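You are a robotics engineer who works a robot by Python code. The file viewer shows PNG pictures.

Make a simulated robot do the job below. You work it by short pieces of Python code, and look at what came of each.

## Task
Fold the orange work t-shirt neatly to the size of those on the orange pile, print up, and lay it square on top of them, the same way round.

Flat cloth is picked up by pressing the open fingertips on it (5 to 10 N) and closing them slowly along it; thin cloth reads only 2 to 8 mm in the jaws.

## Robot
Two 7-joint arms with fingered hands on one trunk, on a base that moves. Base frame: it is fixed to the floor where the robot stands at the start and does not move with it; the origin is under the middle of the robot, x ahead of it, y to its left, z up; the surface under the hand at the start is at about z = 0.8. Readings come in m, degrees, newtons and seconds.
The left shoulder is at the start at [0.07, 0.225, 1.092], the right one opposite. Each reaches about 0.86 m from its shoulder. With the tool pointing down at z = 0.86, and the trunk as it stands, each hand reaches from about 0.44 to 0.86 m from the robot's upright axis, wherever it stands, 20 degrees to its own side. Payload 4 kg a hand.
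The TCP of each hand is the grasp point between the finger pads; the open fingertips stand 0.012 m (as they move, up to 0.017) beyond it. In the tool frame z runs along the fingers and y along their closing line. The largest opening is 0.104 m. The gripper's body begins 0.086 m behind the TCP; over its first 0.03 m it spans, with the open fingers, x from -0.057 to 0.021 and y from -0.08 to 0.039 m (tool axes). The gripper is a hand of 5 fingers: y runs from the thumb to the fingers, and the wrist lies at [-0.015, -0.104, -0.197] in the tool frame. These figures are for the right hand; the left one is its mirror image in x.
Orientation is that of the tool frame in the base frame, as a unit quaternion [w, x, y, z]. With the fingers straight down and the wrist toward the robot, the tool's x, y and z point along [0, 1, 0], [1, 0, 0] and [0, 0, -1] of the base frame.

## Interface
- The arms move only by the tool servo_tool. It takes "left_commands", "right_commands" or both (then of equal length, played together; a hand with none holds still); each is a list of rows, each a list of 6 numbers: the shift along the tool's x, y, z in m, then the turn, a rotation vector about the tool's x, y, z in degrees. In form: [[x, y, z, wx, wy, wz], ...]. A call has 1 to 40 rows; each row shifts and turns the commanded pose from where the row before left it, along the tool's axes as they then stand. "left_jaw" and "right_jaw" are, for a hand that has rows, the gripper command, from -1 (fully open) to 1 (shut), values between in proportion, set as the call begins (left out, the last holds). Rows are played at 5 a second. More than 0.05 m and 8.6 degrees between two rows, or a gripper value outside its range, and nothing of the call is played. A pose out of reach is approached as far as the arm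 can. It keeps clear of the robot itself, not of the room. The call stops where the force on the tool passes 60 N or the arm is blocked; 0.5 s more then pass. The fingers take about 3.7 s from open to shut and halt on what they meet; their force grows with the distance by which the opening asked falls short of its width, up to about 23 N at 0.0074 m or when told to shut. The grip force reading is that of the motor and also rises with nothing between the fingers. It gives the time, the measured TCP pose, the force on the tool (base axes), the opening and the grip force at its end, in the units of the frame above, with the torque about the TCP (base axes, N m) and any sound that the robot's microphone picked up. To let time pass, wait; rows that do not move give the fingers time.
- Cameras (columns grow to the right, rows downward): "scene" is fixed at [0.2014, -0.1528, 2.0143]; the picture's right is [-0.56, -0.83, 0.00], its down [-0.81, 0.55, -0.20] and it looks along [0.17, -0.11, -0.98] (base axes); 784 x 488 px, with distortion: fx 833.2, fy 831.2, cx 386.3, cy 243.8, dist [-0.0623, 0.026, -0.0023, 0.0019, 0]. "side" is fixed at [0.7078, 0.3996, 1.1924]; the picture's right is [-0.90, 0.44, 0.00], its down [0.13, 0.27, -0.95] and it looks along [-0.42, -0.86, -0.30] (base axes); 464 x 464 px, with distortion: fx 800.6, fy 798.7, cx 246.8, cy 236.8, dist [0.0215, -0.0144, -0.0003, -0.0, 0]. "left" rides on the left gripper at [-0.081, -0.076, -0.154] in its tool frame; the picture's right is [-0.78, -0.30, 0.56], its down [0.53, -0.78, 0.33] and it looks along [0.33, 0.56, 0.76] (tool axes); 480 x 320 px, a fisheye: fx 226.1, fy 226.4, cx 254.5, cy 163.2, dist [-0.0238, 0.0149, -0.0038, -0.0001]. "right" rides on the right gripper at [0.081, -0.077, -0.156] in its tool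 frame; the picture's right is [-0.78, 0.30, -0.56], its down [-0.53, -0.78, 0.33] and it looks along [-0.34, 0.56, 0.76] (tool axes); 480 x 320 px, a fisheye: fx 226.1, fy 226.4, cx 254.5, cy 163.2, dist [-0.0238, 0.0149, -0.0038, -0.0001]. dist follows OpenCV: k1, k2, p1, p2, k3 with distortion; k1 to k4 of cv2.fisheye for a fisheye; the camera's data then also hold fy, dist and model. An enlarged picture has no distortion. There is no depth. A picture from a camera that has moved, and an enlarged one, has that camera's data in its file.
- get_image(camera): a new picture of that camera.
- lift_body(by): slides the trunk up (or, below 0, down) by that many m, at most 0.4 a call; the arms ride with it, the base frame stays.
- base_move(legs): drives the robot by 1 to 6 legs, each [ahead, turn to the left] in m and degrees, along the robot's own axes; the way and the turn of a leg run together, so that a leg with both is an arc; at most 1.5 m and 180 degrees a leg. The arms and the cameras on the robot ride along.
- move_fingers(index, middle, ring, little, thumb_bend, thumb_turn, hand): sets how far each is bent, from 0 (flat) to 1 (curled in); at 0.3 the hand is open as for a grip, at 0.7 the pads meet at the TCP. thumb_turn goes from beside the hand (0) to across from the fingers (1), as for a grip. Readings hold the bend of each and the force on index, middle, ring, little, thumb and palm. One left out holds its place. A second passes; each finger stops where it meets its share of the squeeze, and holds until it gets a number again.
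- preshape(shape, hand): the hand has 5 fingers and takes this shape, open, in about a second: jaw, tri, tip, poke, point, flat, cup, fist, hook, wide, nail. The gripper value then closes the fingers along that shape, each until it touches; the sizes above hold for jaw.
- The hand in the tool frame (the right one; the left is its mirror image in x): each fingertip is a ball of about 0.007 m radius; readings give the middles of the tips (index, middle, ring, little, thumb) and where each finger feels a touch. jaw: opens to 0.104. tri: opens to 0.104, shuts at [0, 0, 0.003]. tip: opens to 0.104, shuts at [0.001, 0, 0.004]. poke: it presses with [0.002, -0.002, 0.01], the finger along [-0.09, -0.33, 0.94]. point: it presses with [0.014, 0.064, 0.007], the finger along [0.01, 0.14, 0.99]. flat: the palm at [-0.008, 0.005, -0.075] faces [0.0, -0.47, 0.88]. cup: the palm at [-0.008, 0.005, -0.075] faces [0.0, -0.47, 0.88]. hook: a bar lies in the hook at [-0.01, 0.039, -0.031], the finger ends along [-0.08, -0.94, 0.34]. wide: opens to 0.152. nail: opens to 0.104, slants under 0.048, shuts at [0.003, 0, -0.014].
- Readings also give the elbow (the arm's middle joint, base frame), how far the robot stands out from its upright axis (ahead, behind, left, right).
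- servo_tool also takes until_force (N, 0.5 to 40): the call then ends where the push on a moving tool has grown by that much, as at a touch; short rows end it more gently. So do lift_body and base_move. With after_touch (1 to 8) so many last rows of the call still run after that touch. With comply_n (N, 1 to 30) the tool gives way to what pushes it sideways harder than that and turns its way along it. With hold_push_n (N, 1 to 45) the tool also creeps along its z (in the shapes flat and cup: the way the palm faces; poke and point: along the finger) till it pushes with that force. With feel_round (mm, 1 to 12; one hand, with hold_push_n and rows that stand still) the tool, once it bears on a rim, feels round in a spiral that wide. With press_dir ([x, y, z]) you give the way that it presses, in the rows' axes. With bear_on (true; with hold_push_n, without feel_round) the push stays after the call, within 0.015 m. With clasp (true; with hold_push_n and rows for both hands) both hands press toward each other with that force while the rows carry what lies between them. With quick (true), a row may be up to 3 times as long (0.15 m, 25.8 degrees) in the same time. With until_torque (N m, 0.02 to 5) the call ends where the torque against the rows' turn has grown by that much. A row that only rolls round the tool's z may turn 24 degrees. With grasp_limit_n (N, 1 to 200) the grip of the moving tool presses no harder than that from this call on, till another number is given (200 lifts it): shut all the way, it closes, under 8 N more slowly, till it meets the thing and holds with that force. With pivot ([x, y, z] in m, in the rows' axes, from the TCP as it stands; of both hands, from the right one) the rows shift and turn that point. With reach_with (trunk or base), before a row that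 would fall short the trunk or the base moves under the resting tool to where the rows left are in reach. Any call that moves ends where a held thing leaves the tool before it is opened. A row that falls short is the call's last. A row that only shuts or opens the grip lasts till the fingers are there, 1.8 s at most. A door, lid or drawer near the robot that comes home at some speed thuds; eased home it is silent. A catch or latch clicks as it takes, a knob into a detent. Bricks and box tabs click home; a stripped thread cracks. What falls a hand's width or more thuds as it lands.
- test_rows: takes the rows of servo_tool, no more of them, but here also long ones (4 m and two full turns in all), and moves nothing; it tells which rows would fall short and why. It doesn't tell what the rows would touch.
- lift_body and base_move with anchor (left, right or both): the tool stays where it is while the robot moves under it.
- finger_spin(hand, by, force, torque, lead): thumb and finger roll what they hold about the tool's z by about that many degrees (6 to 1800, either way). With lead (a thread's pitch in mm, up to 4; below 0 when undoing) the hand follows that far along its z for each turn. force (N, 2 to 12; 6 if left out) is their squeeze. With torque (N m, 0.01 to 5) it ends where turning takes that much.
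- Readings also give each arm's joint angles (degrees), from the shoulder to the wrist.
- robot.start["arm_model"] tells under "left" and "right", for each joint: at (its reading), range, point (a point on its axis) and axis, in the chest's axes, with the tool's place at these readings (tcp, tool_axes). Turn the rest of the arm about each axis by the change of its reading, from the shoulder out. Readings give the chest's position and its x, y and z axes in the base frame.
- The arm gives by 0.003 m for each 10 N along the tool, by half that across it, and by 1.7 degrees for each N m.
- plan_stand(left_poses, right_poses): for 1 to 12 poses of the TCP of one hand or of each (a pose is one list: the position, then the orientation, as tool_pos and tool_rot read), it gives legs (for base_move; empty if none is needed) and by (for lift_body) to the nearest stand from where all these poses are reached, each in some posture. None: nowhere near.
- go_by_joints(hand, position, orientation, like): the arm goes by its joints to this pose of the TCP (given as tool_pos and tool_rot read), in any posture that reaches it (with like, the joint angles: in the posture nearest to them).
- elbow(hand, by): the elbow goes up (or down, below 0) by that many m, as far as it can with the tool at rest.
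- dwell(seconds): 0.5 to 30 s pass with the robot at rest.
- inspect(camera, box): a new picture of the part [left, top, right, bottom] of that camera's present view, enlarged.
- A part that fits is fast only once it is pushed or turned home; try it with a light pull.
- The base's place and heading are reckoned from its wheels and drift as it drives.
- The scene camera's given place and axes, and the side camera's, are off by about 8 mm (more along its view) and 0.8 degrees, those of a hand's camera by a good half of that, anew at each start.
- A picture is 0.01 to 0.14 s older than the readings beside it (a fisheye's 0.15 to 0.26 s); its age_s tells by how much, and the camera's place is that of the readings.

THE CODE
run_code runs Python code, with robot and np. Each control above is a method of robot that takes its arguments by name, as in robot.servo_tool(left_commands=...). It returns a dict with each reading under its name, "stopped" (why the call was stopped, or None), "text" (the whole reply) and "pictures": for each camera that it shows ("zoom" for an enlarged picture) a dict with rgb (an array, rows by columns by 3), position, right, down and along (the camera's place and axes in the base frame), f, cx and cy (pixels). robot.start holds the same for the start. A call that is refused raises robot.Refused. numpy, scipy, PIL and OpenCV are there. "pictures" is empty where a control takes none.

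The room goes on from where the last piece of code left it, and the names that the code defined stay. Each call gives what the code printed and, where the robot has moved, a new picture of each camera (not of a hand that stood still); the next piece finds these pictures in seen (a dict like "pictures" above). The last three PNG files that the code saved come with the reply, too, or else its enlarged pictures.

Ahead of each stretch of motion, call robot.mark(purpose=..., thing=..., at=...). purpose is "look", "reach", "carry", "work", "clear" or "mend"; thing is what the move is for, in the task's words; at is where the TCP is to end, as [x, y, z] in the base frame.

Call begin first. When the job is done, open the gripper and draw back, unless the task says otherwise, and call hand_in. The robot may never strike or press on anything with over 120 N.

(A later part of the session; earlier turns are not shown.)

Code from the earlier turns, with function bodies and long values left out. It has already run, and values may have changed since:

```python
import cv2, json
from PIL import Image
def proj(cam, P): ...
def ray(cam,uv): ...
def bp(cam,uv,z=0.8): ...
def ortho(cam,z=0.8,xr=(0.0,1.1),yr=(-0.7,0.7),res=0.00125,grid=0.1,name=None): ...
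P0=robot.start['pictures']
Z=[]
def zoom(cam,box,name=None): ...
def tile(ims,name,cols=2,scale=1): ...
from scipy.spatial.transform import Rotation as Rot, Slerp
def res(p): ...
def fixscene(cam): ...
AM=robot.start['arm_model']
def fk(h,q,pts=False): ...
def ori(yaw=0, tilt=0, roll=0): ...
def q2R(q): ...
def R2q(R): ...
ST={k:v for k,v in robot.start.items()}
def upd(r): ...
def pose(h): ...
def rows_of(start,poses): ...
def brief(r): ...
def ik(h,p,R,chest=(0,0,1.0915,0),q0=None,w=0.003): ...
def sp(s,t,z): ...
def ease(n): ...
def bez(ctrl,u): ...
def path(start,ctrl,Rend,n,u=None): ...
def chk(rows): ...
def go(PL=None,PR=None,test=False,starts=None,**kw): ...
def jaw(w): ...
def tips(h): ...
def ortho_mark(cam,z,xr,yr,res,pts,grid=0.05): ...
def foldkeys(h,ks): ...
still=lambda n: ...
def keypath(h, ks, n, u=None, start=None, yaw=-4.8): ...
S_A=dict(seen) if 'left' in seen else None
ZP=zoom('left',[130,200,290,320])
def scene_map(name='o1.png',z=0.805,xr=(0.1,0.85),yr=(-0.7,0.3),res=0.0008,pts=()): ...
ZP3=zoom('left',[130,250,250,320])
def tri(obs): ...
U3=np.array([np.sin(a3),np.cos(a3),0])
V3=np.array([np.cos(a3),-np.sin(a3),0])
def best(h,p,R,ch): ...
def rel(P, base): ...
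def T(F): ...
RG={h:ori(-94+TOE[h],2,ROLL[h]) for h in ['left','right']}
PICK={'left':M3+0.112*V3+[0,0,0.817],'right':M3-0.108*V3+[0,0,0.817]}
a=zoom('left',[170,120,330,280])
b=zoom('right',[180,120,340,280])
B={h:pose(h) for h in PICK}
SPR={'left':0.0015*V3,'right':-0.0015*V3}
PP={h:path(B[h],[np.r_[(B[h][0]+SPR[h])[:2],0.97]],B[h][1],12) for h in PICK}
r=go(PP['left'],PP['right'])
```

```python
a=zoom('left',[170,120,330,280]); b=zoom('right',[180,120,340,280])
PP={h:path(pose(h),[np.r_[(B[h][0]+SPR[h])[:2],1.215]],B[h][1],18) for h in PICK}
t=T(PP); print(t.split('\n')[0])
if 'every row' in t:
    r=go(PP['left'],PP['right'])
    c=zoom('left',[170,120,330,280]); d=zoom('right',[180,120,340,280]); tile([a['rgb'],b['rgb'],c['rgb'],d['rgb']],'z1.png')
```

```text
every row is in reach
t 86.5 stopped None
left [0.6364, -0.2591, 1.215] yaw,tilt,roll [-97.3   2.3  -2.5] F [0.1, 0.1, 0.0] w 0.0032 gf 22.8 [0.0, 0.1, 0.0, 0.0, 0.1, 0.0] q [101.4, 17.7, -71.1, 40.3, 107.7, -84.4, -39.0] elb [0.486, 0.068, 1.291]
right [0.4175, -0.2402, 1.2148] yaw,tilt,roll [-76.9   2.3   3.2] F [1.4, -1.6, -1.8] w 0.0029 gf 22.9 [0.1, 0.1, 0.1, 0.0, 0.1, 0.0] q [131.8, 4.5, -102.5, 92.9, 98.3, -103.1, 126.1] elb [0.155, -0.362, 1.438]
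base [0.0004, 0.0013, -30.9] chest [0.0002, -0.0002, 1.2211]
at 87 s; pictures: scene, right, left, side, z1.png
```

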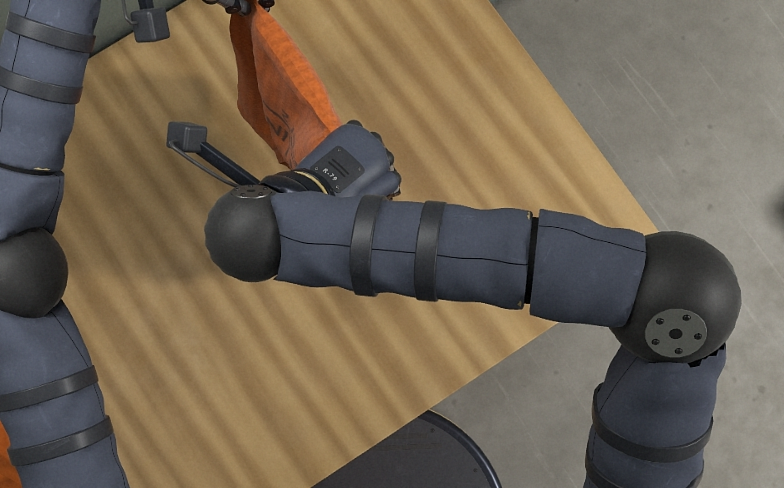

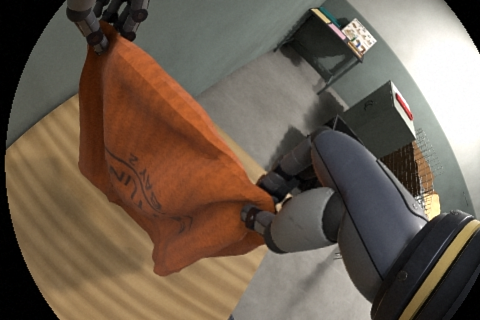

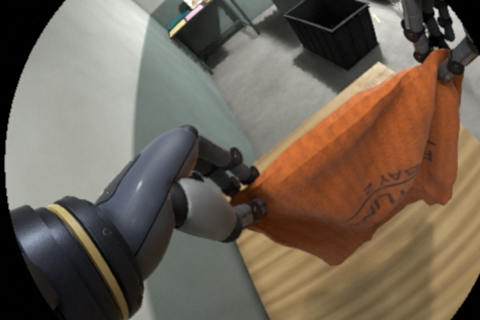

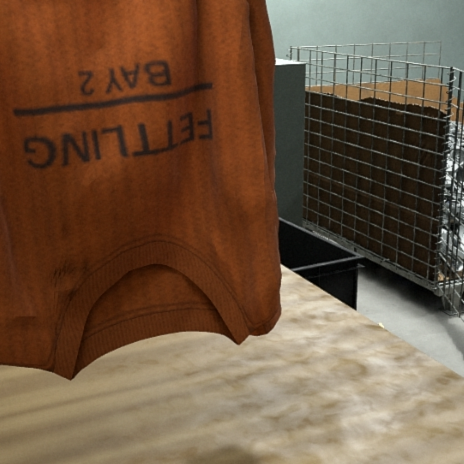

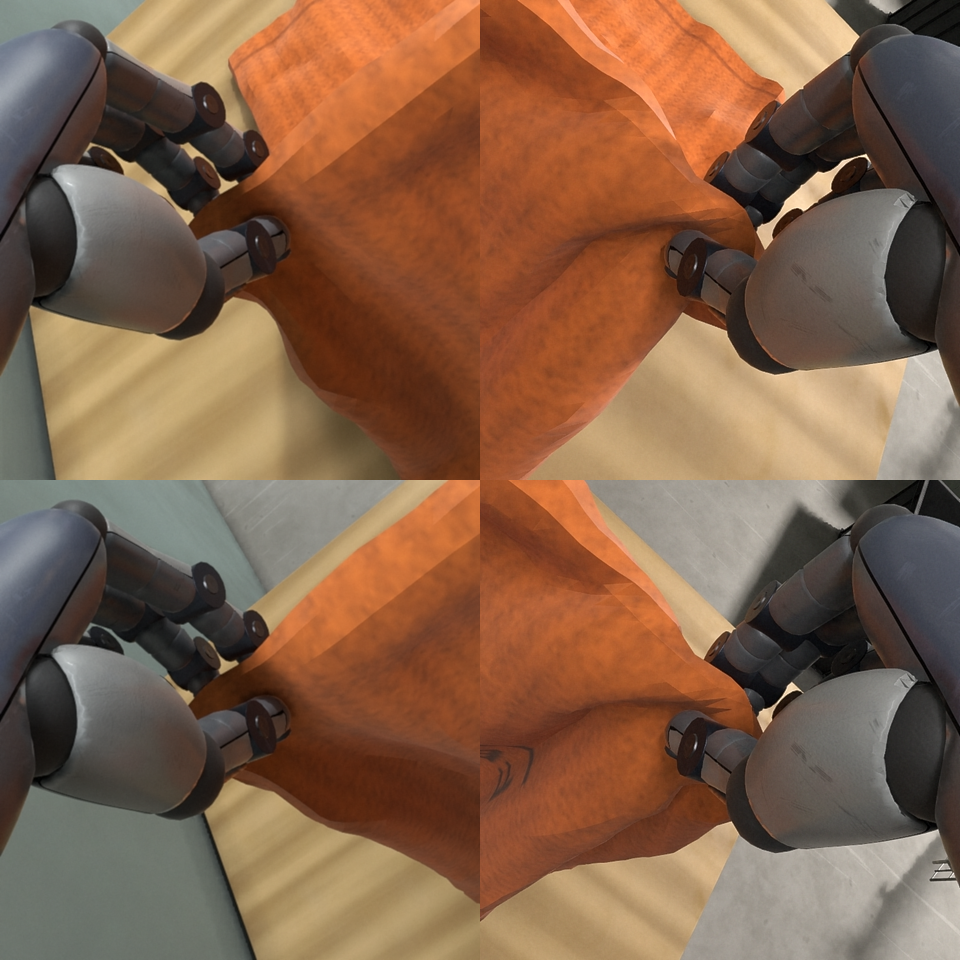

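```python
print(S_A.keys() if S_A else None)
ims=[P0['left']['rgb']]+([S_A['left']['rgb']] if S_A else [])
def enh(im): return np.clip((im.astype(float)-30)*1.9,0,255).astype(np.uint8)
tile([enh(i) for i in ims],'z1.png',scale=1.7)
tile([enh(ZP['rgb']),enh(ZP3['rgb']),enh(Z[0]['rgb']),enh(Z[3]['rgb'])],'z2.png')
sd=robot.get_image(camera='side')['pictures']['side']
for uv in [(72,380),(240,344),(150,238),(13,112),(213,86),(280,315)]:
    dd=ray(sd,[uv])[0]; o=sd['position']
    # plane through the grips, 0.025 toward the collar side
    n=U3; p0=(pose('left')[0]+pose('right')[0])/2+0.025*U3
    print(uv,(o+dd*((p0-o)@n)/(dd@n)).round(3))
```

```text
dict_keys(['scene', 'right', 'left', 'side'])
(72, 380) [ 0.566 -0.227  0.867]
(240, 344) [ 0.41  -0.216  0.873]
(150, 238) [ 0.493 -0.222  0.987]
(13, 112) [ 0.596 -0.229  1.101]
(213, 86) [ 0.434 -0.218  1.113]
(280, 315) [ 0.37  -0.214  0.896]
at 88 s; pictures: z1.png, z2.png
```

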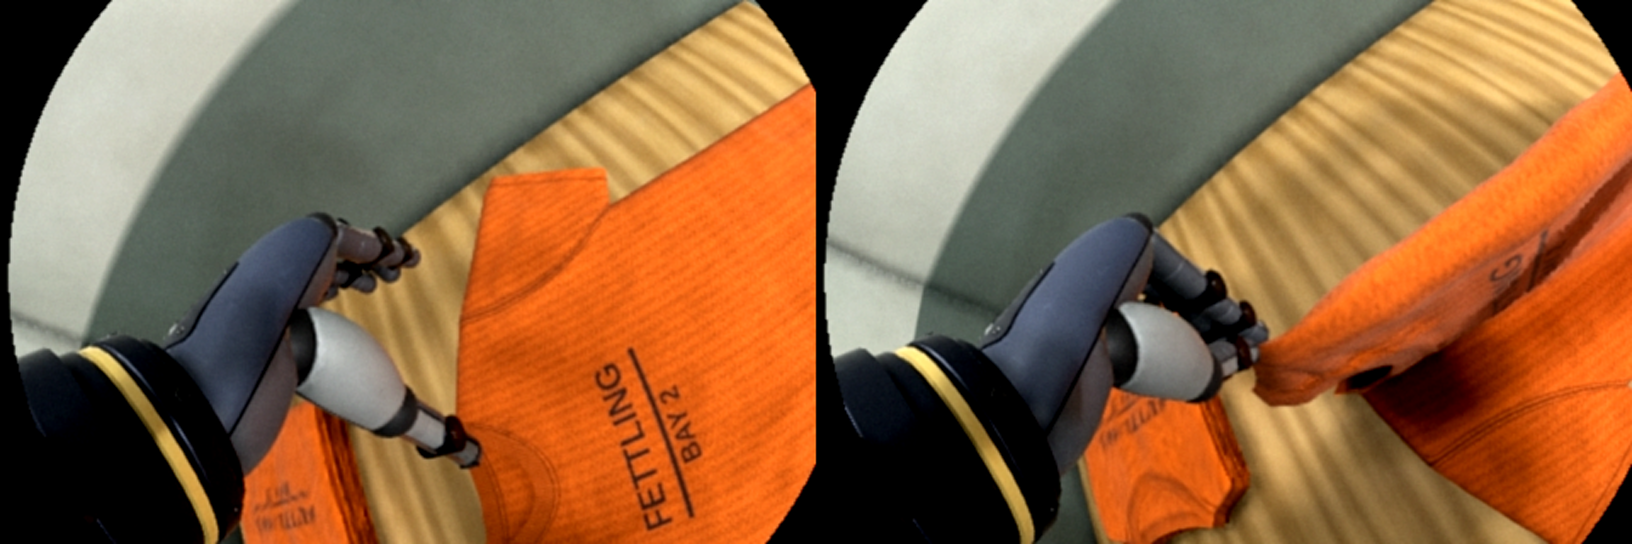

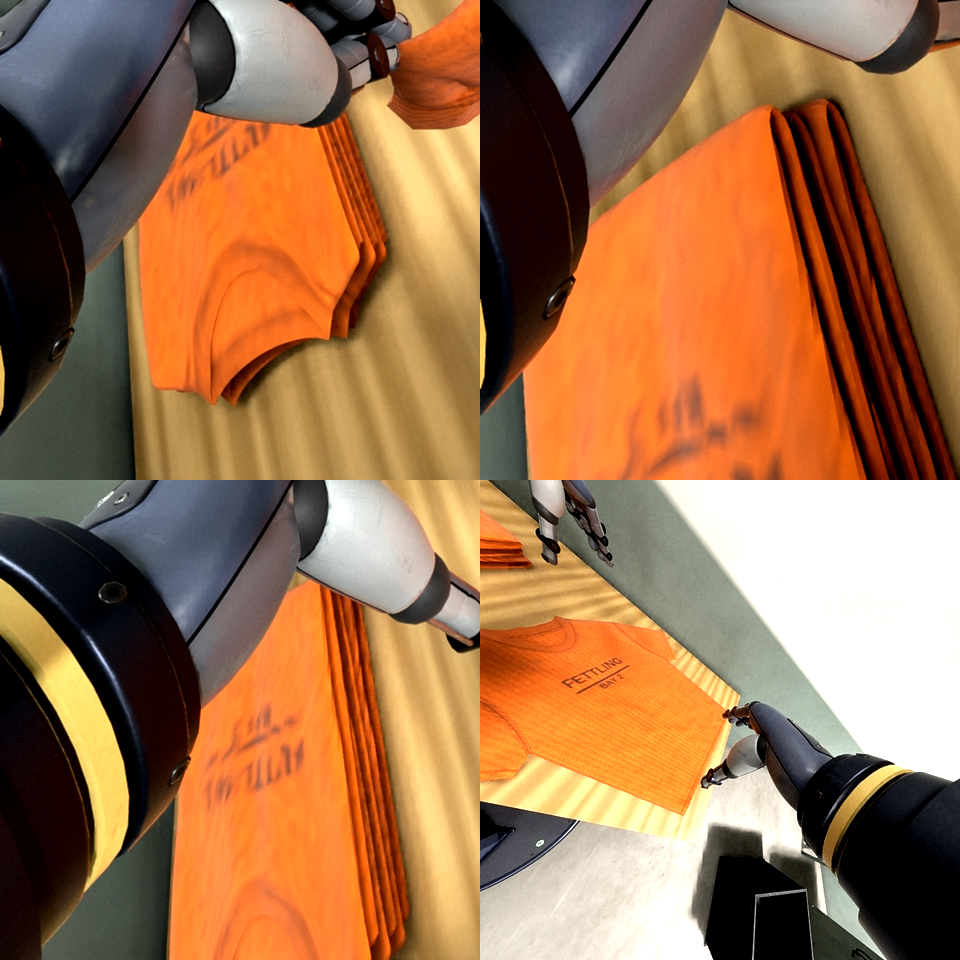

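```python
cA,cB=P0['left'],S_A['left']
for cam,uvs in [(cA,[(20/1.7,320/1.7),(75/1.7,342/1.7)]),(cB,[((840-816)/1.7,248/1.7),((925-816)/1.7,283/1.7),((985-816)/1.7,308/1.7)])]:
    for uv in uvs:
        dd=ray(cam,[uv])[0]; o=cam['position']; print(o.round(3),'az',np.degrees(np.arctan2(dd[1],dd[0])).round(1),'at x=0.94:',(o+dd*(0.94-o[0])/dd[0]).round(3))
print(tri([(cA,(82/1.7,345/1.7)),(cB,((925-816)/1.7,283/1.7))]))
print('table left edge',bp(ZP,[(135,470),(125,260)],0.8).round(3))
```

```text
[ 0.534 -0.106  1.191] az 63.4 at x=0.94: [0.94  0.703 1.294]
[ 0.534 -0.106  1.191] az 63.6 at x=0.94: [0.94  0.709 1.156]
[0.361 0.003 1.219] az 49.6 at x=0.94: [0.94  0.684 1.357]
[0.361 0.003 1.219] az 49.4 at x=0.94: [0.94  0.679 1.141]
[0.361 0.003 1.219] az 49.7 at x=0.94: [0.94  0.686 0.984]
(array([0.9015, 0.6343, 1.1447]), [0.0015, 0.0015])
table left edge [[0.368 0.653 0.8  ]
 [0.566 0.652 0.8  ]]
at 88 s; pictures: none, as the robot has not moved
```

```python
def jac(h,q):
    p,R,PPt,AA=fk(h,q,True); return p,R,PPt,np.vstack([np.cross(AA,p-PPt).T,AA.T])
def track(h,q,poses,sub=4,kmid=0.0,W=None):
    q=np.array(q,float); out=[]; rg=np.array(AM[h]['range']); Wi=np.eye(7) if W is None else np.diag(1/np.array(W))
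    for pt,Rt in poses:
        for it in range(sub):
            p,R,PPt,J=jac(h,q); e=np.r_[pt-p,Rot.from_matrix(Rt@R.T).as_rotvec()]
            Jp=Wi@J.T@np.linalg.inv(J@Wi@J.T+1e-5*np.eye(6))
            q=q+np.degrees(Jp@e)
        out.append((q.copy(),fk(h,q,True)[2][3]))
    return out
logs={'left':[[93.2,8.8,-68.5,80.3,54.2,-97.5,62.7],[74.2,20.4,-74.9,79.4,44.1,-73.5,54.4],[71.4,20.1,-75.6,78.0,42.0,-70.4,54.4],[75.8,25.5,-71.3,94.2,46.3,-84.0,58.2],[104.8,34.9,-70.9,122.6,78.0,-101.4,79.2],[90.1,31.2,-81.9,104.0,60.7,-84.6,67.7],[82.2,15.0,-85.8,62.5,59.6,-66.4,47.6],[62.8,32.9,-101.0,119.4,19.7,-80.3,93.5],[71.2,33.0,-93.3,116.1,32.9,-79.3,84.4],[88.3,23.0,-82.0,85.3,56.8,-76.8,58.5],[72.5,34.2,-93.7,119.1,22.7,-80.5,87.5],[53.4,33.8,-110.4,122.6,-21.5,-89.1,104.3],[68.2,36.1,-88.8,137.2,26.9,-96.9,90.5],[71.8,23.3,-75.9,49.7,104.5,-58.5,-50.3],[65.8,14.9,-74.9,33.2,107.9,-54.9,-64.6],[77.8,24.2,-76.0,52.9,104.8,-62.7,-45.4],[101.4,17.7,-71.1,40.3,107.7,-84.4,-39.0]],
'right':[[99.4,1.7,-109.3,101.1,71.1,-100.4,146.1],[78.4,-0.4,-116.4,89.0,51.9,-94.7,147.2],[92.6,4.3,-103.6,101.3,64.4,-106.2,143.0],[131.8,4.5,-102.5,92.9,98.3,-103.1,126.1]]}
for h in logs:
    L=logs[h]
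    for qa,qb in zip(L[:-1],L[1:]):
        A_,B_=fk(h,qa),fk(h,qb); o=track(h,qa,path(A_,[B_[0]],B_[1],20,u=np.arange(1,21)/20))[-1]
        print(h[0],'pred',o[0].round(0).astype(int),'real',np.round(qb).astype(int),'elbow err',(fk(h,qb,True)[2][3]-o[1]).round(3))
```

```text
l pred [ 75  21 -76  79  45 -73  55] real [ 74  20 -75  79  44 -74  54] elbow err [-0.001 -0.001 -0.003]
l pred [ 72  20 -76  78  42 -70  55] real [ 71  20 -76  78  42 -70  54] elbow err [-0.    -0.    -0.001]
l pred [ 77  26 -72  94  47 -83  59] real [ 76  26 -71  94  46 -84  58] elbow err [-0.    -0.001 -0.004]
l pred [  91   29  -56  123   70 -114   75] real [ 105   35  -71  123   78 -101   79] elbow err [-0.025  0.027  0.06 ]
l pred [ 90  31 -82 104  61 -84  68] real [ 90  31 -82 104  61 -85  68] elbow err [ 0.    -0.    -0.002]
l pred [ 82  15 -86  63  59 -66  48] real [ 82  15 -86  62  60 -66  48] elbow err [0. 0. 0.]
l pred [  62   33 -101  119   20  -80   93] real [  63   33 -101  119   20  -80   94] elbow err [ 0.001 -0.     0.001]
l pred [ 72  33 -94 116  33 -79  85] real [ 71  33 -93 116  33 -79  84] elbow err [-0.001  0.    -0.004]
l pred [ 88  23 -82  85  57 -77  59] real [ 88  23 -82  85  57 -77  58] elbow err [ 0. -0. -0.]
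l pred [ 73  34 -94 119  23 -80  88] real [ 72  34 -94 119  23 -80  88] elbow err [-0.  0. -0.]
l pred [  54   34 -111  123  -21  -89  105] real [  53   34 -110  123  -22  -89  104] elbow err [-0.001  0.001 -0.001]
l pred [ 69  36 -90 137  27 -97  91] real [ 68  36 -89 137  27 -97  90] elbow err [-0.001 -0.    -0.003]
l pred [ 74  24 -82  50 110 -56 -51] real [ 72  23 -76  50 104 -58 -50] elbow err [-0.002 -0.002 -0.011]
l pred [ 66  15 -74  33 107 -55 -64] real [ 66  15 -75  33 108 -55 -65] elbow err [0.    0.    0.001]
l pred [ 78  24 -77  53 106 -62 -46] real [ 78  24 -76  53 105 -63 -45] elbow err [-0.    -0.    -0.002]
l pred [102  18 -72  40 109 -84 -39] real [101  18 -71  40 108 -84 -39] elbow err [ 0.001 -0.001 -0.002]
r pred [  83   -3 -122   89   58  -90  151] real [  78    0 -116   89   52  -95  147] elbow err [-0.004 -0.015 -0.026]
r pred [  93    4 -104  101   65 -106  143] real [  93    4 -104  101   64 -106  143] elbow err [ 0.    -0.    -0.002]
r pred [ 115    5  -84   93   82 -121  126] real [ 132    4 -102   93   98 -103  126] elbow err [-0.049  0.005  0.075]
at 88 s; pictures: none, as the robot has not moved
```

```python
HL,HR=pose('left'),pose('right'); CEN=(HL[0]+HR[0])/2; dLR=HL[0]-HR[0]; HALF=np.linalg.norm(dLR[:2])/2
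YAW0=np.degrees(np.arctan2(dLR[1],dLR[0]))-90; print(CEN,HALF,YAW0)
def Rz(a): return Rot.from_euler('z',a,degrees=True).as_matrix()
def Ry(a): return Rot.from_euler('y',-a,degrees=True).as_matrix()
RREL={'left':Rz(-YAW0)@HL[1],'right':Rz(-YAW0)@HR[1]}
def pair(h,x,y,z,yaw,tl):
    s=1 if h=='left' else -1
    return np.array([x,y,z])+Rz(yaw)@np.array([0,s*HALF,0]), Rz(yaw)@Ry(tl)@RREL[h]
def tochest(P,b): return (Rz(-b[3])@(P[0]-np.array(b[:3])),Rz(-b[3])@P[1])
def swivel(h,q,dz_target_frac=None,steps=0,sign=1):
    q=np.array(q,float); P=fk(h,q); out=[q.copy()]
    for i in range(steps):
        p,R,PPt,J=jac(h,q); n=np.linalg.svd(J)[2][-1]
        e1=fk(h,q+n*0.5,True)[2][3]-PPt[3]
        if i==0: n*=np.sign(-e1[2])*sign
        else: n*=np.sign(n@nprev)
        nprev=n; q=track(h,q+n*3,[P],sub=2)[-1][0]; out.append(q.copy())
    return out
def margin(h,q):
    rg=np.array(AM[h]['range']); m=np.minimum(q-rg[:,0],rg[:,1]-q); return m.min(),int(m.argmin())+1
YP=0.413
def lay(x):  # world lay-down line
    return np.interp(x,[0.345,0.385,0.55,0.68,0.722],[1.205,1.165,1.025,0.905,0.877])
def design(y2,hd,D,xs,t0,t1,cz,nsw,verbose=False):
    B2=np.array([0,y2,cz,hd]); B1=B2-np.r_[D*np.cos(np.radians(hd)),D*np.sin(np.radians(hd)),0,0]
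    res={}
    for h in ['left','right']:
        q=ST[h+'_joint angles']; Pa=fk(h,q); Pb=tochest(pair(h,0.345,YP,1.205,0,t0),B1)
        q,ep,er,el,mg=ik(h,Pb[0],Pb[1],(0,0,0,0),track(h,q,path(Pa,[Pb[0]],Pb[1],15))[-1][0],w=0.0)
        if h=='left':
            # lowest-swivel posture: go toward elbow-down until nsw degrees from straight down
            cand=swivel(h,q,steps=70)
            def sw(q):
                PPt=fk(h,q,True)[2]; ax=PPt[5]-PPt[1]; ax/=np.linalg.norm(ax); e=PPt[3]-PPt[1]; e-=ax*(e@ax); dn=np.array([0,0,-1.]); dn-=ax*(dn@ax); dn/=np.linalg.norm(dn)
                return np.degrees(np.arctan2(e@np.cross(ax,dn),e@dn))
            q=min(cand,key=lambda c:abs(sw(c)-nsw))
        seq=[(B1,x,np.interp(x,[0.345,xs],[t0,t1])) for x in np.linspace(0.345,xs,6)]+[(B1+(B2-B1)*u,xs,t1) for u in np.linspace(0.2,1,5)]+[(B2,x,np.interp(x,[xs,0.66,0.722],[t1,t1*0.6,0])) for x in np.linspace(xs,0.722,8)[1:]]
        ey=[];mm=[]
        for b,x,tl in seq:
            P=tochest(pair(h,x,YP,lay(x),0,tl),b); q,el=track(h,q,[P],sub=8)[-1]; ew=Rz(b[3])@el+b[:3]
            ey.append(ew[1]); mm.append(margin(h,q))
            if verbose: print(h[0],b.round(2),round(x,2),round(tl),q.round(0).astype(int),ew.round(2))
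        res[h]=(round(max(ey),3),min(mm),round(q[3]))
    return res
for args in [(0.21,8,0.28,0.55,25,20,1.22,15),(0.19,8,0.28,0.55,25,20,1.22,15),(0.21,8,0.30,0.55,25,25,1.22,5),(0.21,8,0.26,0.55,20,15,1.3,10)]:
    print(args,design(*args))
design(0.2,8,0.27,0.55,25,20,1.22,10,True)
```

```text
[ 0.52695 -0.24965  1.2149 ] 0.10985720276795691 -94.93472507618762
(0.21, 8, 0.28, 0.55, 25, 20, 1.22, 15) {'left': (np.float64(0.642), (np.float64(15.405659538927022), 4), 47), 'right': (np.float64(0.18), (np.float64(-53.07363657634042), 3), 50)}
(0.19, 8, 0.28, 0.55, 25, 20, 1.22, 15) {'left': (np.float64(0.611), (np.float64(19.586077720515952), 4), 45), 'right': (np.float64(0.082), (np.float64(-7.914451059471958), 3), 45)}
(0.21, 8, 0.3, 0.55, 25, 25, 1.22, 5) {'left': (np.float64(0.664), (np.float64(-107.8768231924879), 4), -33), 'right': (np.float64(0.182), (np.float64(-54.47531459781547), 3), 50)}
(0.21, 8, 0.26, 0.55, 20, 15, 1.3, 10) {'left': (np.float64(0.536), (np.float64(-711.6236795541107), 4), 751), 'right': (np.float64(0.165), (np.float64(-56.57023020337695), 3), 35)}
l [-0.27  0.16  1.22  8.  ] 0.34 25 [ 55  19   1 101  29 -92  -1] [0.02 0.54 1.06]
l [-0.27  0.16  1.22  8.  ] 0.39 24 [ 53  17  -1  93  27 -83  -4] [0.02 0.53 1.05]
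l [-0.27  0.16  1.22  8.  ] 0.43 23 [ 54  15  -2  83  26 -75  -7] [0.03 0.52 1.05]
l [-0.27  0.16  1.22  8.  ] 0.47 22 [ 57  13  -4  71  25 -67 -10] [0.04 0.51 1.06]
l [-0.27  0.16  1.22  8.  ] 0.51 21 [ 61  11  -5  55  25 -57 -14] [0.05 0.49 1.08]
l [-0.27  0.16  1.22  8.  ] 0.55 20 [ 72   8  -5  28  28 -43 -23] [0.08 0.48 1.14]
l [-0.21  0.17  1.22  8.  ] 0.55 20 [ 56  12  -7  59  26 -56 -11] [0.09 0.51 1.06]
l [-0.16  0.18  1.22  8.  ] 0.55 20 [ 47  14  -6  77  25 -64  -6] [0.11 0.52 1.01]
l [-0.11  0.18  1.22  8.  ] 0.55 20 [ 39  16  -5  93  25 -70  -3] [0.13 0.54 0.98]
l [-0.05  0.19  1.22  8.  ] 0.55 20 [ 31  18  -2 106  26 -76   0] [0.15 0.55 0.96]
l [0.   0.2  1.22 8.  ] 0.55 20 [ 24  20   0 118  27 -80   3] [0.16 0.56 0.94]
l [0.   0.2  1.22 8.  ] 0.57 18 [ 25  19  -2 111  25 -77   2] [0.17 0.56 0.95]
l [0.   0.2  1.22 8.  ] 0.6 16 [ 28  17  -4 104  24 -74   0] [0.19 0.55 0.95]
l [0.   0.2  1.22 8.  ] 0.62 15 [ 30  16  -6  96  24 -70  -1] [0.2  0.55 0.96]
l [0.   0.2  1.22 8.  ] 0.65 13 [ 33  15  -7  88  23 -67  -3] [0.22 0.54 0.96]
l [0.   0.2  1.22 8.  ] 0.67 10 [ 38  13  -9  77  23 -65  -4] [0.24 0.53 0.98]
l [0.   0.2  1.22 8.  ] 0.7 5 [ 45  11 -10  64  23 -63  -6] [0.27 0.53 1.  ]
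l [0.   0.2  1.22 8.  ] 0.72 0 [ 54   9 -12  46  23 -60  -9] [0.3  0.52 1.04]
r [-0.27  0.16  1.22  8.  ] 0.34 25 [ 125   10 -111   94   57  -62   87] [ 0.11 -0.05  1.4 ]
r [-0.27  0.16  1.22  8.  ] 0.39 24 [ 119    9 -114   87   54  -57   86] [ 0.13 -0.04  1.37]
r [-0.27  0.16  1.22  8.  ] 0.43 23 [ 113    7 -116   78   53  -51   83] [ 0.14 -0.03  1.34]
r [-0.27  0.16  1.22  8.  ] 0.47 22 [ 108    5 -118   67   54  -45   78] [ 0.15 -0.01  1.31]
r [-0.27  0.16  1.22  8.  ] 0.51 21 [ 101    0 -118   52   59  -38   69] [0.15 0.01 1.27]
r [-0.27  0.16  1.22  8.  ] 0.55 20 [  91   -9 -115   25   72  -31   46] [0.14 0.06 1.22]
r [-0.21  0.17  1.22  8.  ] 0.55 20 [ 106   -4 -138   57   63  -30   85] [0.2  0.04 1.3 ]
r [-0.16  0.18  1.22  8.  ] 0.55 20 [ 114   -1 -140   75   51  -35  104] [0.24 0.03 1.34]
r [-0.11  0.18  1.22  8.  ] 0.55 20 [ 118    1 -138   89   44  -43  113] [0.29 0.02 1.36]
r [-0.05  0.19  1.22  8.  ] 0.55 20 [ 121    3 -136  101   41  -50  120] [0.33 0.02 1.38]
r [0.   0.2  1.22 8.  ] 0.55 20 [ 124    3 -134  112   40  -58  125] [0.38 0.02 1.39]
r [0.   0.2  1.22 8.  ] 0.57 18 [ 120    3 -136  106   39  -54  123] [0.39 0.03 1.37]
r [0.   0.2  1.22 8.  ] 0.6 16 [ 116    3 -138  100   39  -49  121] [0.4  0.03 1.35]
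r [0.   0.2  1.22 8.  ] 0.62 15 [ 112    2 -140   93   39  -44  119] [0.41 0.03 1.33]
r [0.   0.2  1.22 8.  ] 0.65 13 [ 109    1 -141   85   41  -39  116] [0.41 0.04 1.31]
r [0.   0.2  1.22 8.  ] 0.67 10 [ 105   -1 -144   76   49  -31  109] [0.42 0.05 1.29]
r [0.   0.2  1.22 8.  ] 0.7 5 [ 102   -5 -150   64   71  -21   92] [0.42 0.07 1.27]
r [0.   0.2  1.22 8.  ] 0.72 0 [  95   -6 -148   48  105  -21   55] [0.42 0.08 1.23]
at 88 s; pictures: none, as the robot has not moved
```

```python
print(design(0.19,8,0.26,0.53,25,20,1.22,3))
b0=ST['robot x, y, heading']; B1=np.array([-0.257,0.154,8.0])
relc=Rz(-B1[2])@np.array([0.335-B1[0],YP-B1[1],0]); cw=Rz(b0[2])@relc+[b0[0],b0[1],0]; yw=b0[2]-B1[2]; print(relc,cw,yw)
u=ease(24)
PP={h:[pair(h,CEN[0]+(cw[0]-CEN[0])*k,CEN[1]+(cw[1]-CEN[1])*k,1.215,YAW0+(yw-YAW0)*k,25*k) for k in u] for h in PICK}
t=T(PP); print([l[:300] for l in t.split('\n') if 'fingertips' not in l])
if 'every row' in t:
    robot.mark(purpose='carry',thing='folded orange work t-shirt to the orange pile',at=[0.335,0.523,1.215])
    r=go(PP['left'],PP['right'])
    for c in swivel('left',ST['left_joint angles'],steps=60)[::4]:
        PPt=fk('left',c,True)[2]; print(c.round(0).astype(int),PPt[3].round(3))
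    print('wrist',PPt[5].round(3))
```

```text
{'left': (np.float64(0.514), (np.float64(19.603017772289874), 6), 45), 'right': (np.float64(0.047), (np.float64(16.31500156030293), 3), 45)}
[0.62228453 0.17408895 0.        ] [ 0.62376238 -0.16888915  0.        ] -38.9
['every row is in reach']
t 93.2 stopped None
left [0.6927, -0.0831, 1.2149] yaw,tilt,roll [-41.6  27.1  -1.6] F [-0.2, 0.0, -0.2] w 0.0029 gf 22.3 [0.0, 0.0, 0.1, 0.0, 0.0, 0.1] q [96.8, 64.9, -76.6, 104.2, 64.5, -52.2, 37.0] elb [0.459, 0.326, 1.244]
right [0.5546, -0.2553, 1.2149] yaw,tilt,roll [-19.  26.  -5.] F [1.1, -1.8, -0.1] w 0.0029 gf 22.8 [0.0, 0.1, 0.1, 0.1, 0.0, 0.0] q [126.1, 9.4, -109.3, 96.0, 58.5, -65.0, 88.2] elb [0.158, -0.398, 1.409]
base [0.0004, 0.0013, -30.9] chest [0.0004, -0.0002, 1.2205]
[ 97  65 -77 104  64 -52  37] [0.226 0.516 0.023]
[ 90  64 -68 104  63 -55  35] [0.232 0.514 0.007]
[ 83  62 -59 104  62 -58  33] [ 0.238  0.51  -0.01 ]
[ 77  60 -50 104  60 -62  31] [ 0.245  0.504 -0.028]
[ 71  57 -41 104  58 -66  28] [ 0.254  0.495 -0.048]
[ 66  53 -33 104  55 -70  25] [ 0.264  0.483 -0.07 ]
[ 61  49 -25 104  52 -75  22] [ 0.276  0.467 -0.091]
[ 58  43 -18 104  49 -79  18] [ 0.289  0.446 -0.112]
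[ 56  37 -12 104  45 -84  13] [ 0.302  0.421 -0.131]
[ 55  31  -6 104  40 -89   8] [ 0.315  0.393 -0.146]
[ 55  24   0 104  35 -93   3] [ 0.327  0.362 -0.157]
[ 55  18   5 104  30 -97  -3] [ 0.338  0.329 -0.163]
[  56   12   10  104   24 -100   -9] [ 0.348  0.296 -0.164]
[  57    6   15  104   18 -102  -15] [ 0.357  0.263 -0.16 ]
[  59    0   20  104   12 -104  -22] [ 0.363  0.231 -0.152]
[  62   -6   26  104    6 -105  -28] [ 0.368  0.201 -0.14 ]
wrist [0.461 0.338 0.123]
at 93 s; pictures: scene, right, left, side
```

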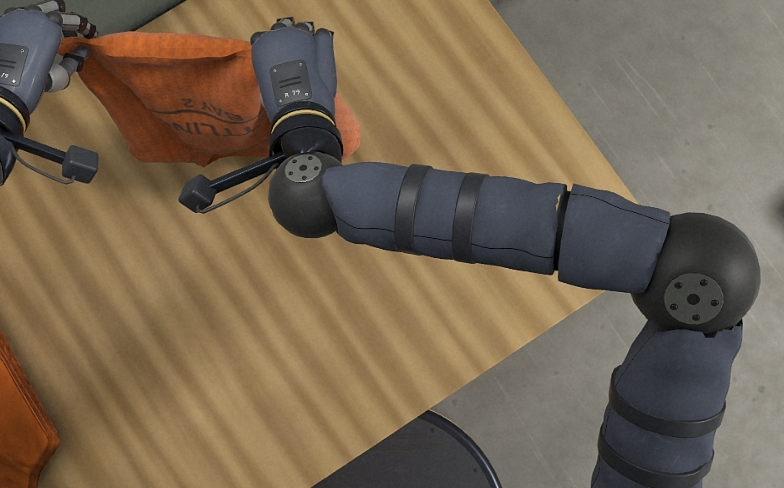

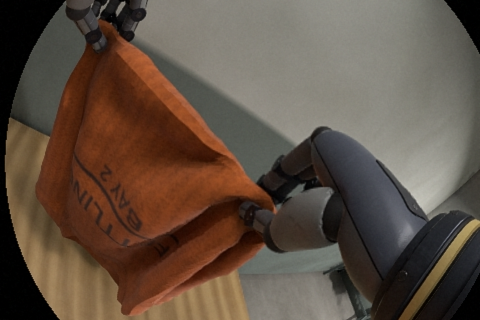

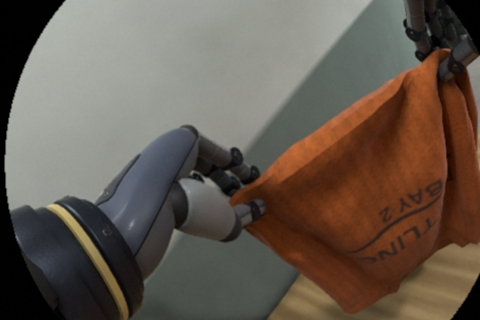

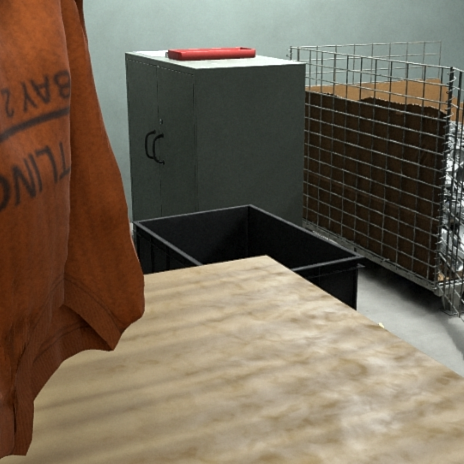

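```python
a=zoom('side',[0,0,230,464]); b=zoom('right',[30,110,300,320]); c=zoom('left',[240,40,480,320]); e=zoom('side',[0,220,180,464])
tile([a['rgb'],e['rgb'],b['rgb'],c['rgb']],'z1.png',scale=1.4)
d=zoom('scene',[50,0,390,210]); Image.fromarray(d['rgb']).save('z2.png')
```

```text
at 94 s; pictures: z1.png, z2.png
```

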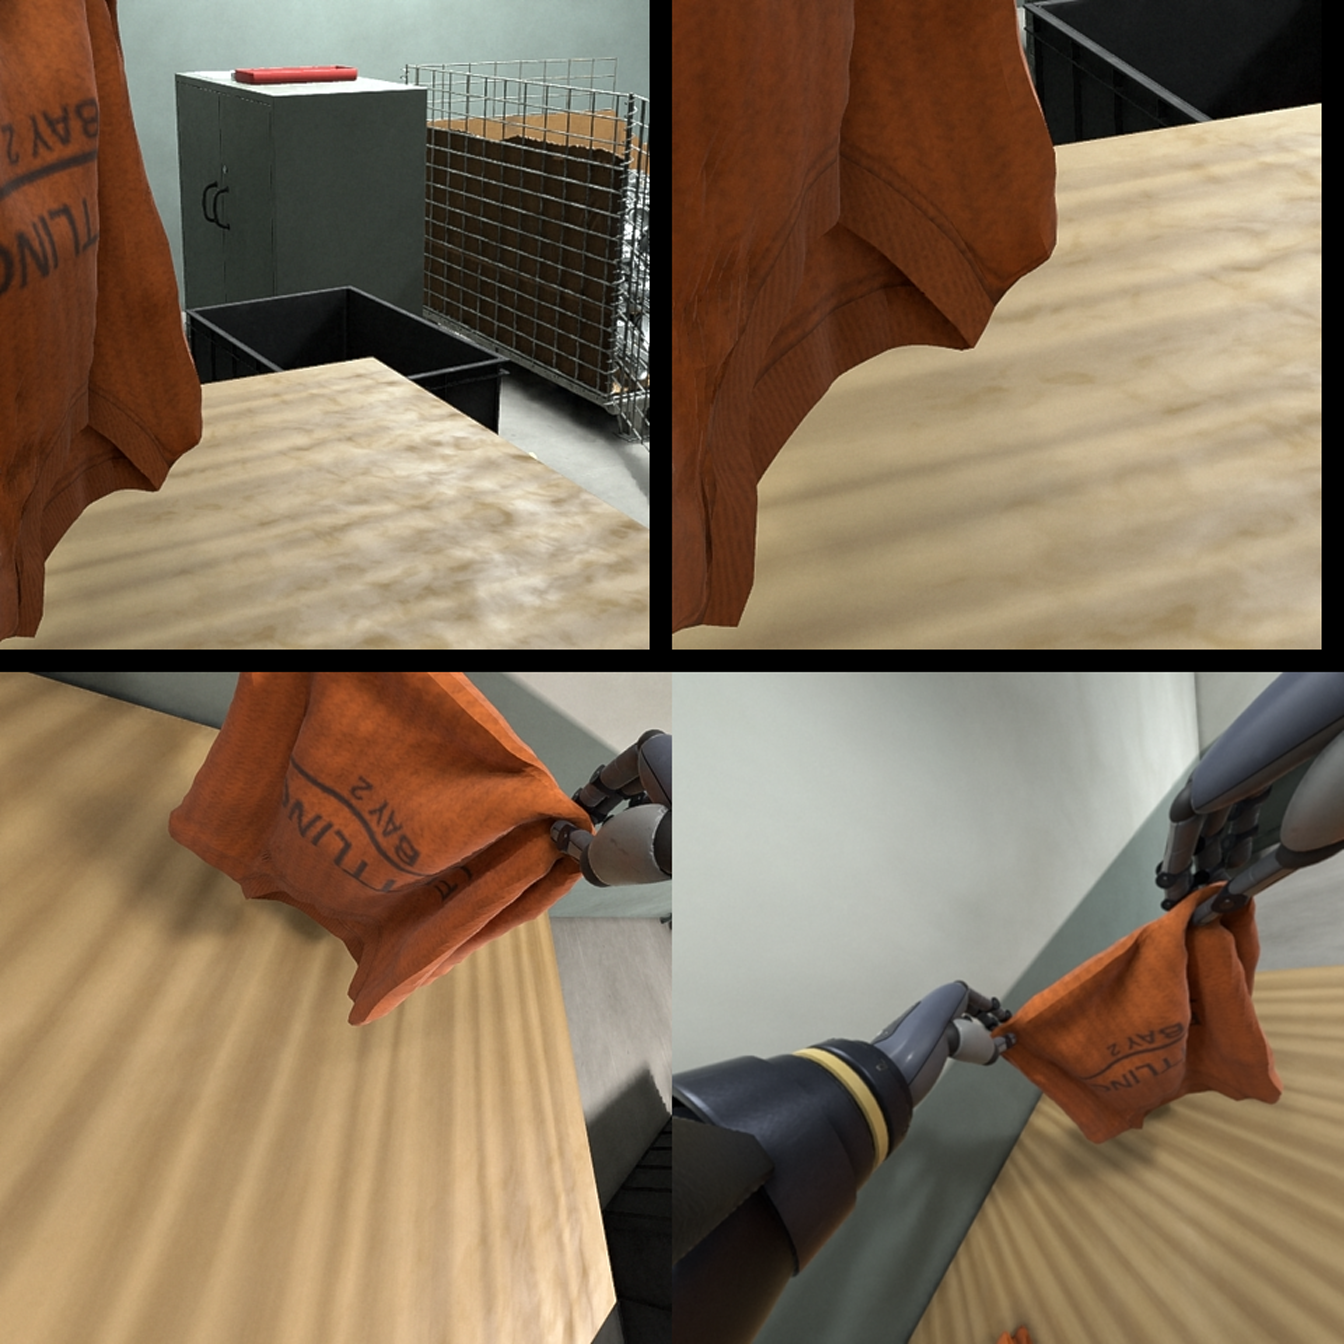

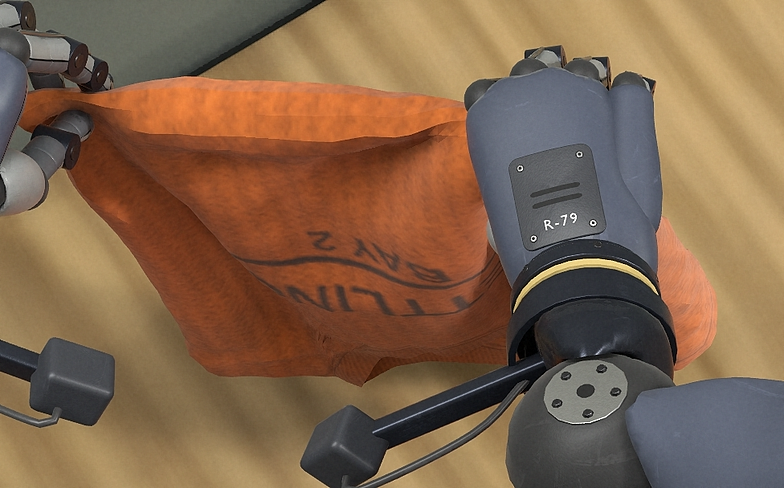

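```python
def loc(p):
    c_=(pose('left')[0]+pose('right')[0])/2; return (Rz(-yw)@(np.asarray(p)-c_)).round(3)
ds=fixscene(d)
for n,o in [('L shoulder',[(b,(123,109)),(c,(304,336))]),('L collar',[(b,(176,161)),(c,(336,326))]),('R collar',[(b,(249,231)),(c,(415,306))]),('R shoulder',[(b,(256,251)),(c,(433,304))]),('L shoulder s',[(b,(123,109)),(ds,(198,368))]),('L collar s',[(b,(176,161)),(ds,(362,386))]),('R sh s',[(b,(256,251)),(ds,(700,360))]),('R collar side',[(b,(249,231)),(e,((975-672)/1.4,348/1.4))]),('R sh side',[(b,(256,251)),(e,((1050-672)/1.4,258/1.4))])]:
    p,er=tri(o); print(n,loc(p),er)
for uv in [(716,320),(700,360),(670,220)]:
    print(uv,[loc(bp(ds,[uv],z)[0]) for z in (0.89,1.0)])
```

```text
L shoulder [-0.036  0.126 -0.282] [0.0037, 0.0037]
L collar [-0.021  0.048 -0.342] [0.0051, 0.0051]
R collar [-0.039 -0.104 -0.306] [0.0041, 0.0041]
R shoulder [-0.044 -0.132 -0.318] [0.0066, 0.0066]
L shoulder s [-0.026  0.149 -0.329] [0.0015, 0.0015]
L collar s [-0.019  0.054 -0.366] [0.0008, 0.0008]
R sh s [-0.    -0.152 -0.401] [0.029, 0.029]
R collar side [-0.037 -0.106 -0.329] [0.0003, 0.0003]
R sh side [-0.055 -0.13  -0.305] [0.0011, 0.0011]
(716, 320) [array([ 0.033, -0.17 , -0.325]), array([-0.003, -0.178, -0.215])]
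(700, 360) [array([ 0.006, -0.163, -0.325]), array([-0.028, -0.171, -0.215])]
(670, 220) [array([ 0.096, -0.134, -0.325]), array([ 0.054, -0.145, -0.215])]
at 94 s; pictures: none, as the robot has not moved
```

```python
robot.mark(purpose='carry',thing='folded orange work t-shirt to the orange pile',at=[0.335,0.523,1.215])
r=upd(robot.elbow(hand='left',by=-0.19)); brief(r)
r=upd(robot.base_move(legs=[[-0.30,0.0]])); brief(r)
a=zoom('side',[200,0,464,464]); d=zoom('scene',[130,150,470,420]); Image.fromarray(d['rgb']).save('z2.png'); Image.fromarray(cv2.resize(a['rgb'],None,fx=1.6,fy=1.6)).save('z1.png')
```

```text
t 96.0 stopped None
left [0.6928, -0.0826, 1.2144] yaw,tilt,roll [-41.6  27.1  -1.6] F [-0.2, 0.5, 0.6] w 0.0025 gf 23.3 [0.0, 0.0, 0.0, 0.0, 0.1, 0.1] q [54.5, 21.5, 2.5, 104.3, 32.5, -94.5, 0.0] elb [0.462, 0.127, 1.06]
right [0.5544, -0.2548, 1.2147] yaw,tilt,roll [-19.  26.  -5.] F [0.8, -2.0, 0.4] w 0.0029 gf 22.9 [0.0, 0.0, 0.1, 0.1, 0.0, 0.0] q [126.0, 9.4, -109.4, 96.1, 58.4, -65.0, 88.5] elb [0.158, -0.398, 1.41]
base [0.0004, 0.0013, -30.9] chest [0.0004, 0.0002, 1.2218]
t 98.4 stopped None
left [0.4388, 0.0665, 1.2133] yaw,tilt,roll [-42.   27.   -1.4] F [0.0, 0.3, 1.7] w 0.0029 gf 22.7 [0.1, 0.0, 0.1, 0.0, 0.0, 0.0] q [54.5, 21.6, 2.4, 104.3, 32.6, -94.5, 0.1] elb [0.208, 0.28, 1.06]
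right [0.2996, -0.1049, 1.2136] yaw,tilt,roll [-19.4  26.   -5. ] F [0.8, -1.3, 0.0] w 0.0029 gf 22.5 [0.1, 0.0, 0.0, 0.0, 0.0, 0.0] q [126.0, 9.4, -109.5, 96.1, 58.4, -65.0, 88.4] elb [-0.099, -0.244, 1.41]
base [-0.2522, 0.1555, -31.0] chest [-0.2529, 0.1537, 1.2218]
at 99 s; pictures: scene, right, left, side, z2.png, z1.png
```

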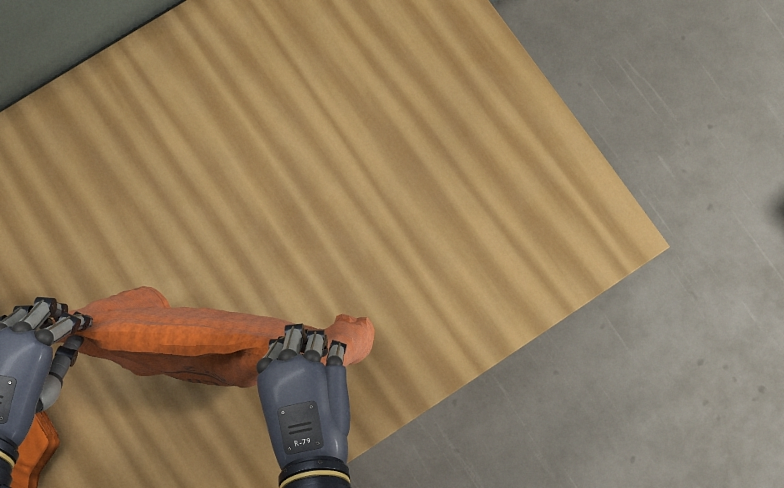

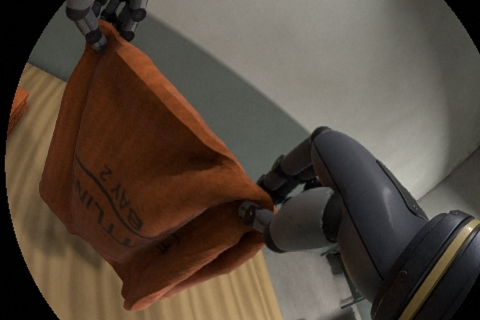

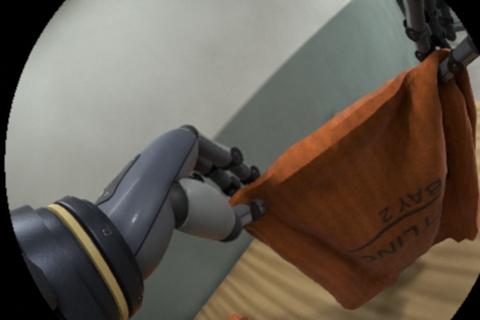

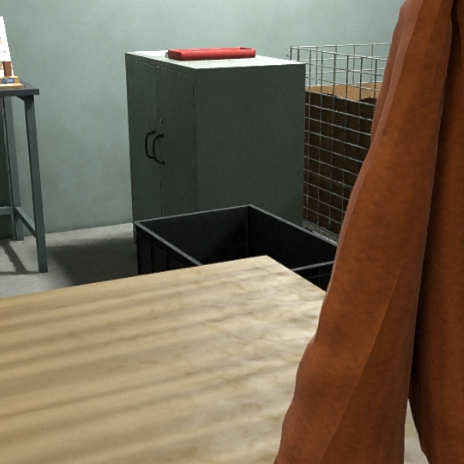

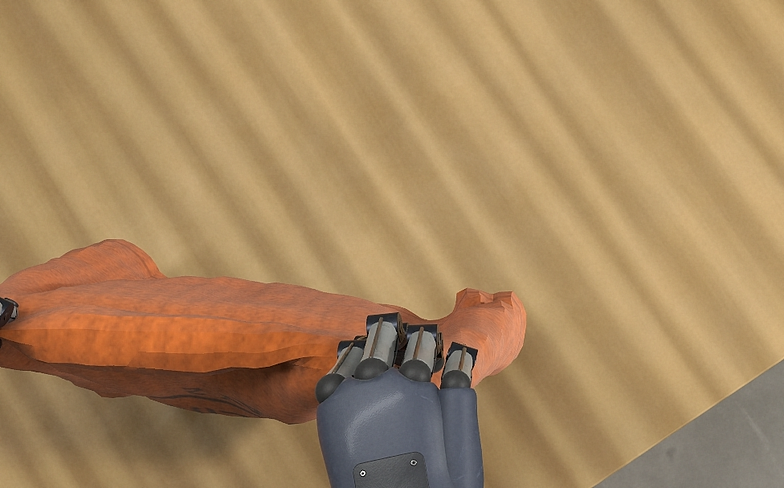

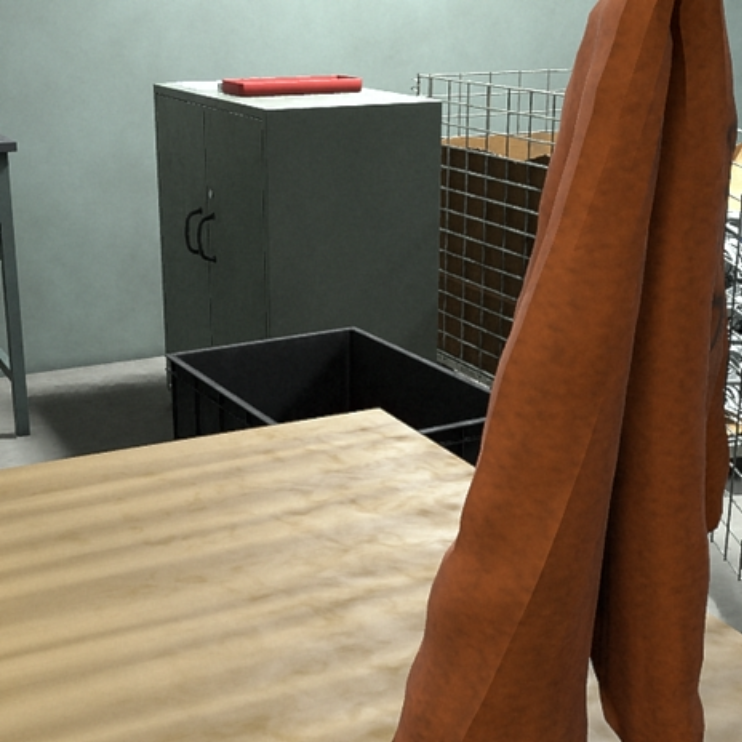

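```python
r=upd(robot.base_move(legs=[[0.0,38.5]])); brief(r)
cl=robot.get_image(camera='left')['pictures']['left']; cr=robot.get_image(camera='right')['pictures']['right']
zl=zoom('left',[130,160,400,320]); zr=zoom('right',[0,60,330,320]); tile([zl['rgb'],zr['rgb']],'z1.png',scale=1.5)
tile([ortho(c,z=0.8,xr=(0.2,1.0),yr=(0.0,0.8),res=0.0012,grid=0.1) for c in (cl,cr)],'o1.png')
```

```text
t 107.4 stopped stopped in leg 1: the robot was blocked (the scanner: something stands in an arm's way); the commanded pose is now the measured one
left [0.412, 0.3589, 1.2142] yaw,tilt,roll [-17.8  27.1  -1.5] F [0.5, 0.1, -0.4] w 0.0025 gf 22.9 [0.0, 0.0, 0.1, 0.0, 0.0, 0.0] q [54.5, 21.6, 2.4, 104.3, 32.6, -94.4, 0.1] elb [0.116, 0.459, 1.06]
right [0.3549, 0.1454, 1.2146] yaw,tilt,roll [ 4.8 26.1 -5. ] F [1.5, -0.5, 1.1] w 0.0025 gf 22.9 [0.0, 0.0, 0.0, 0.1, 0.1, 0.0] q [126.0, 9.5, -109.4, 96.2, 58.3, -65.0, 88.5] elb [0.05, -0.146, 1.409]
base [-0.2579, 0.1524, -7.2] chest [-0.2547, 0.1549, 1.2218]
at 107 s; pictures: scene, right, left, side, z1.png, o1.png
```

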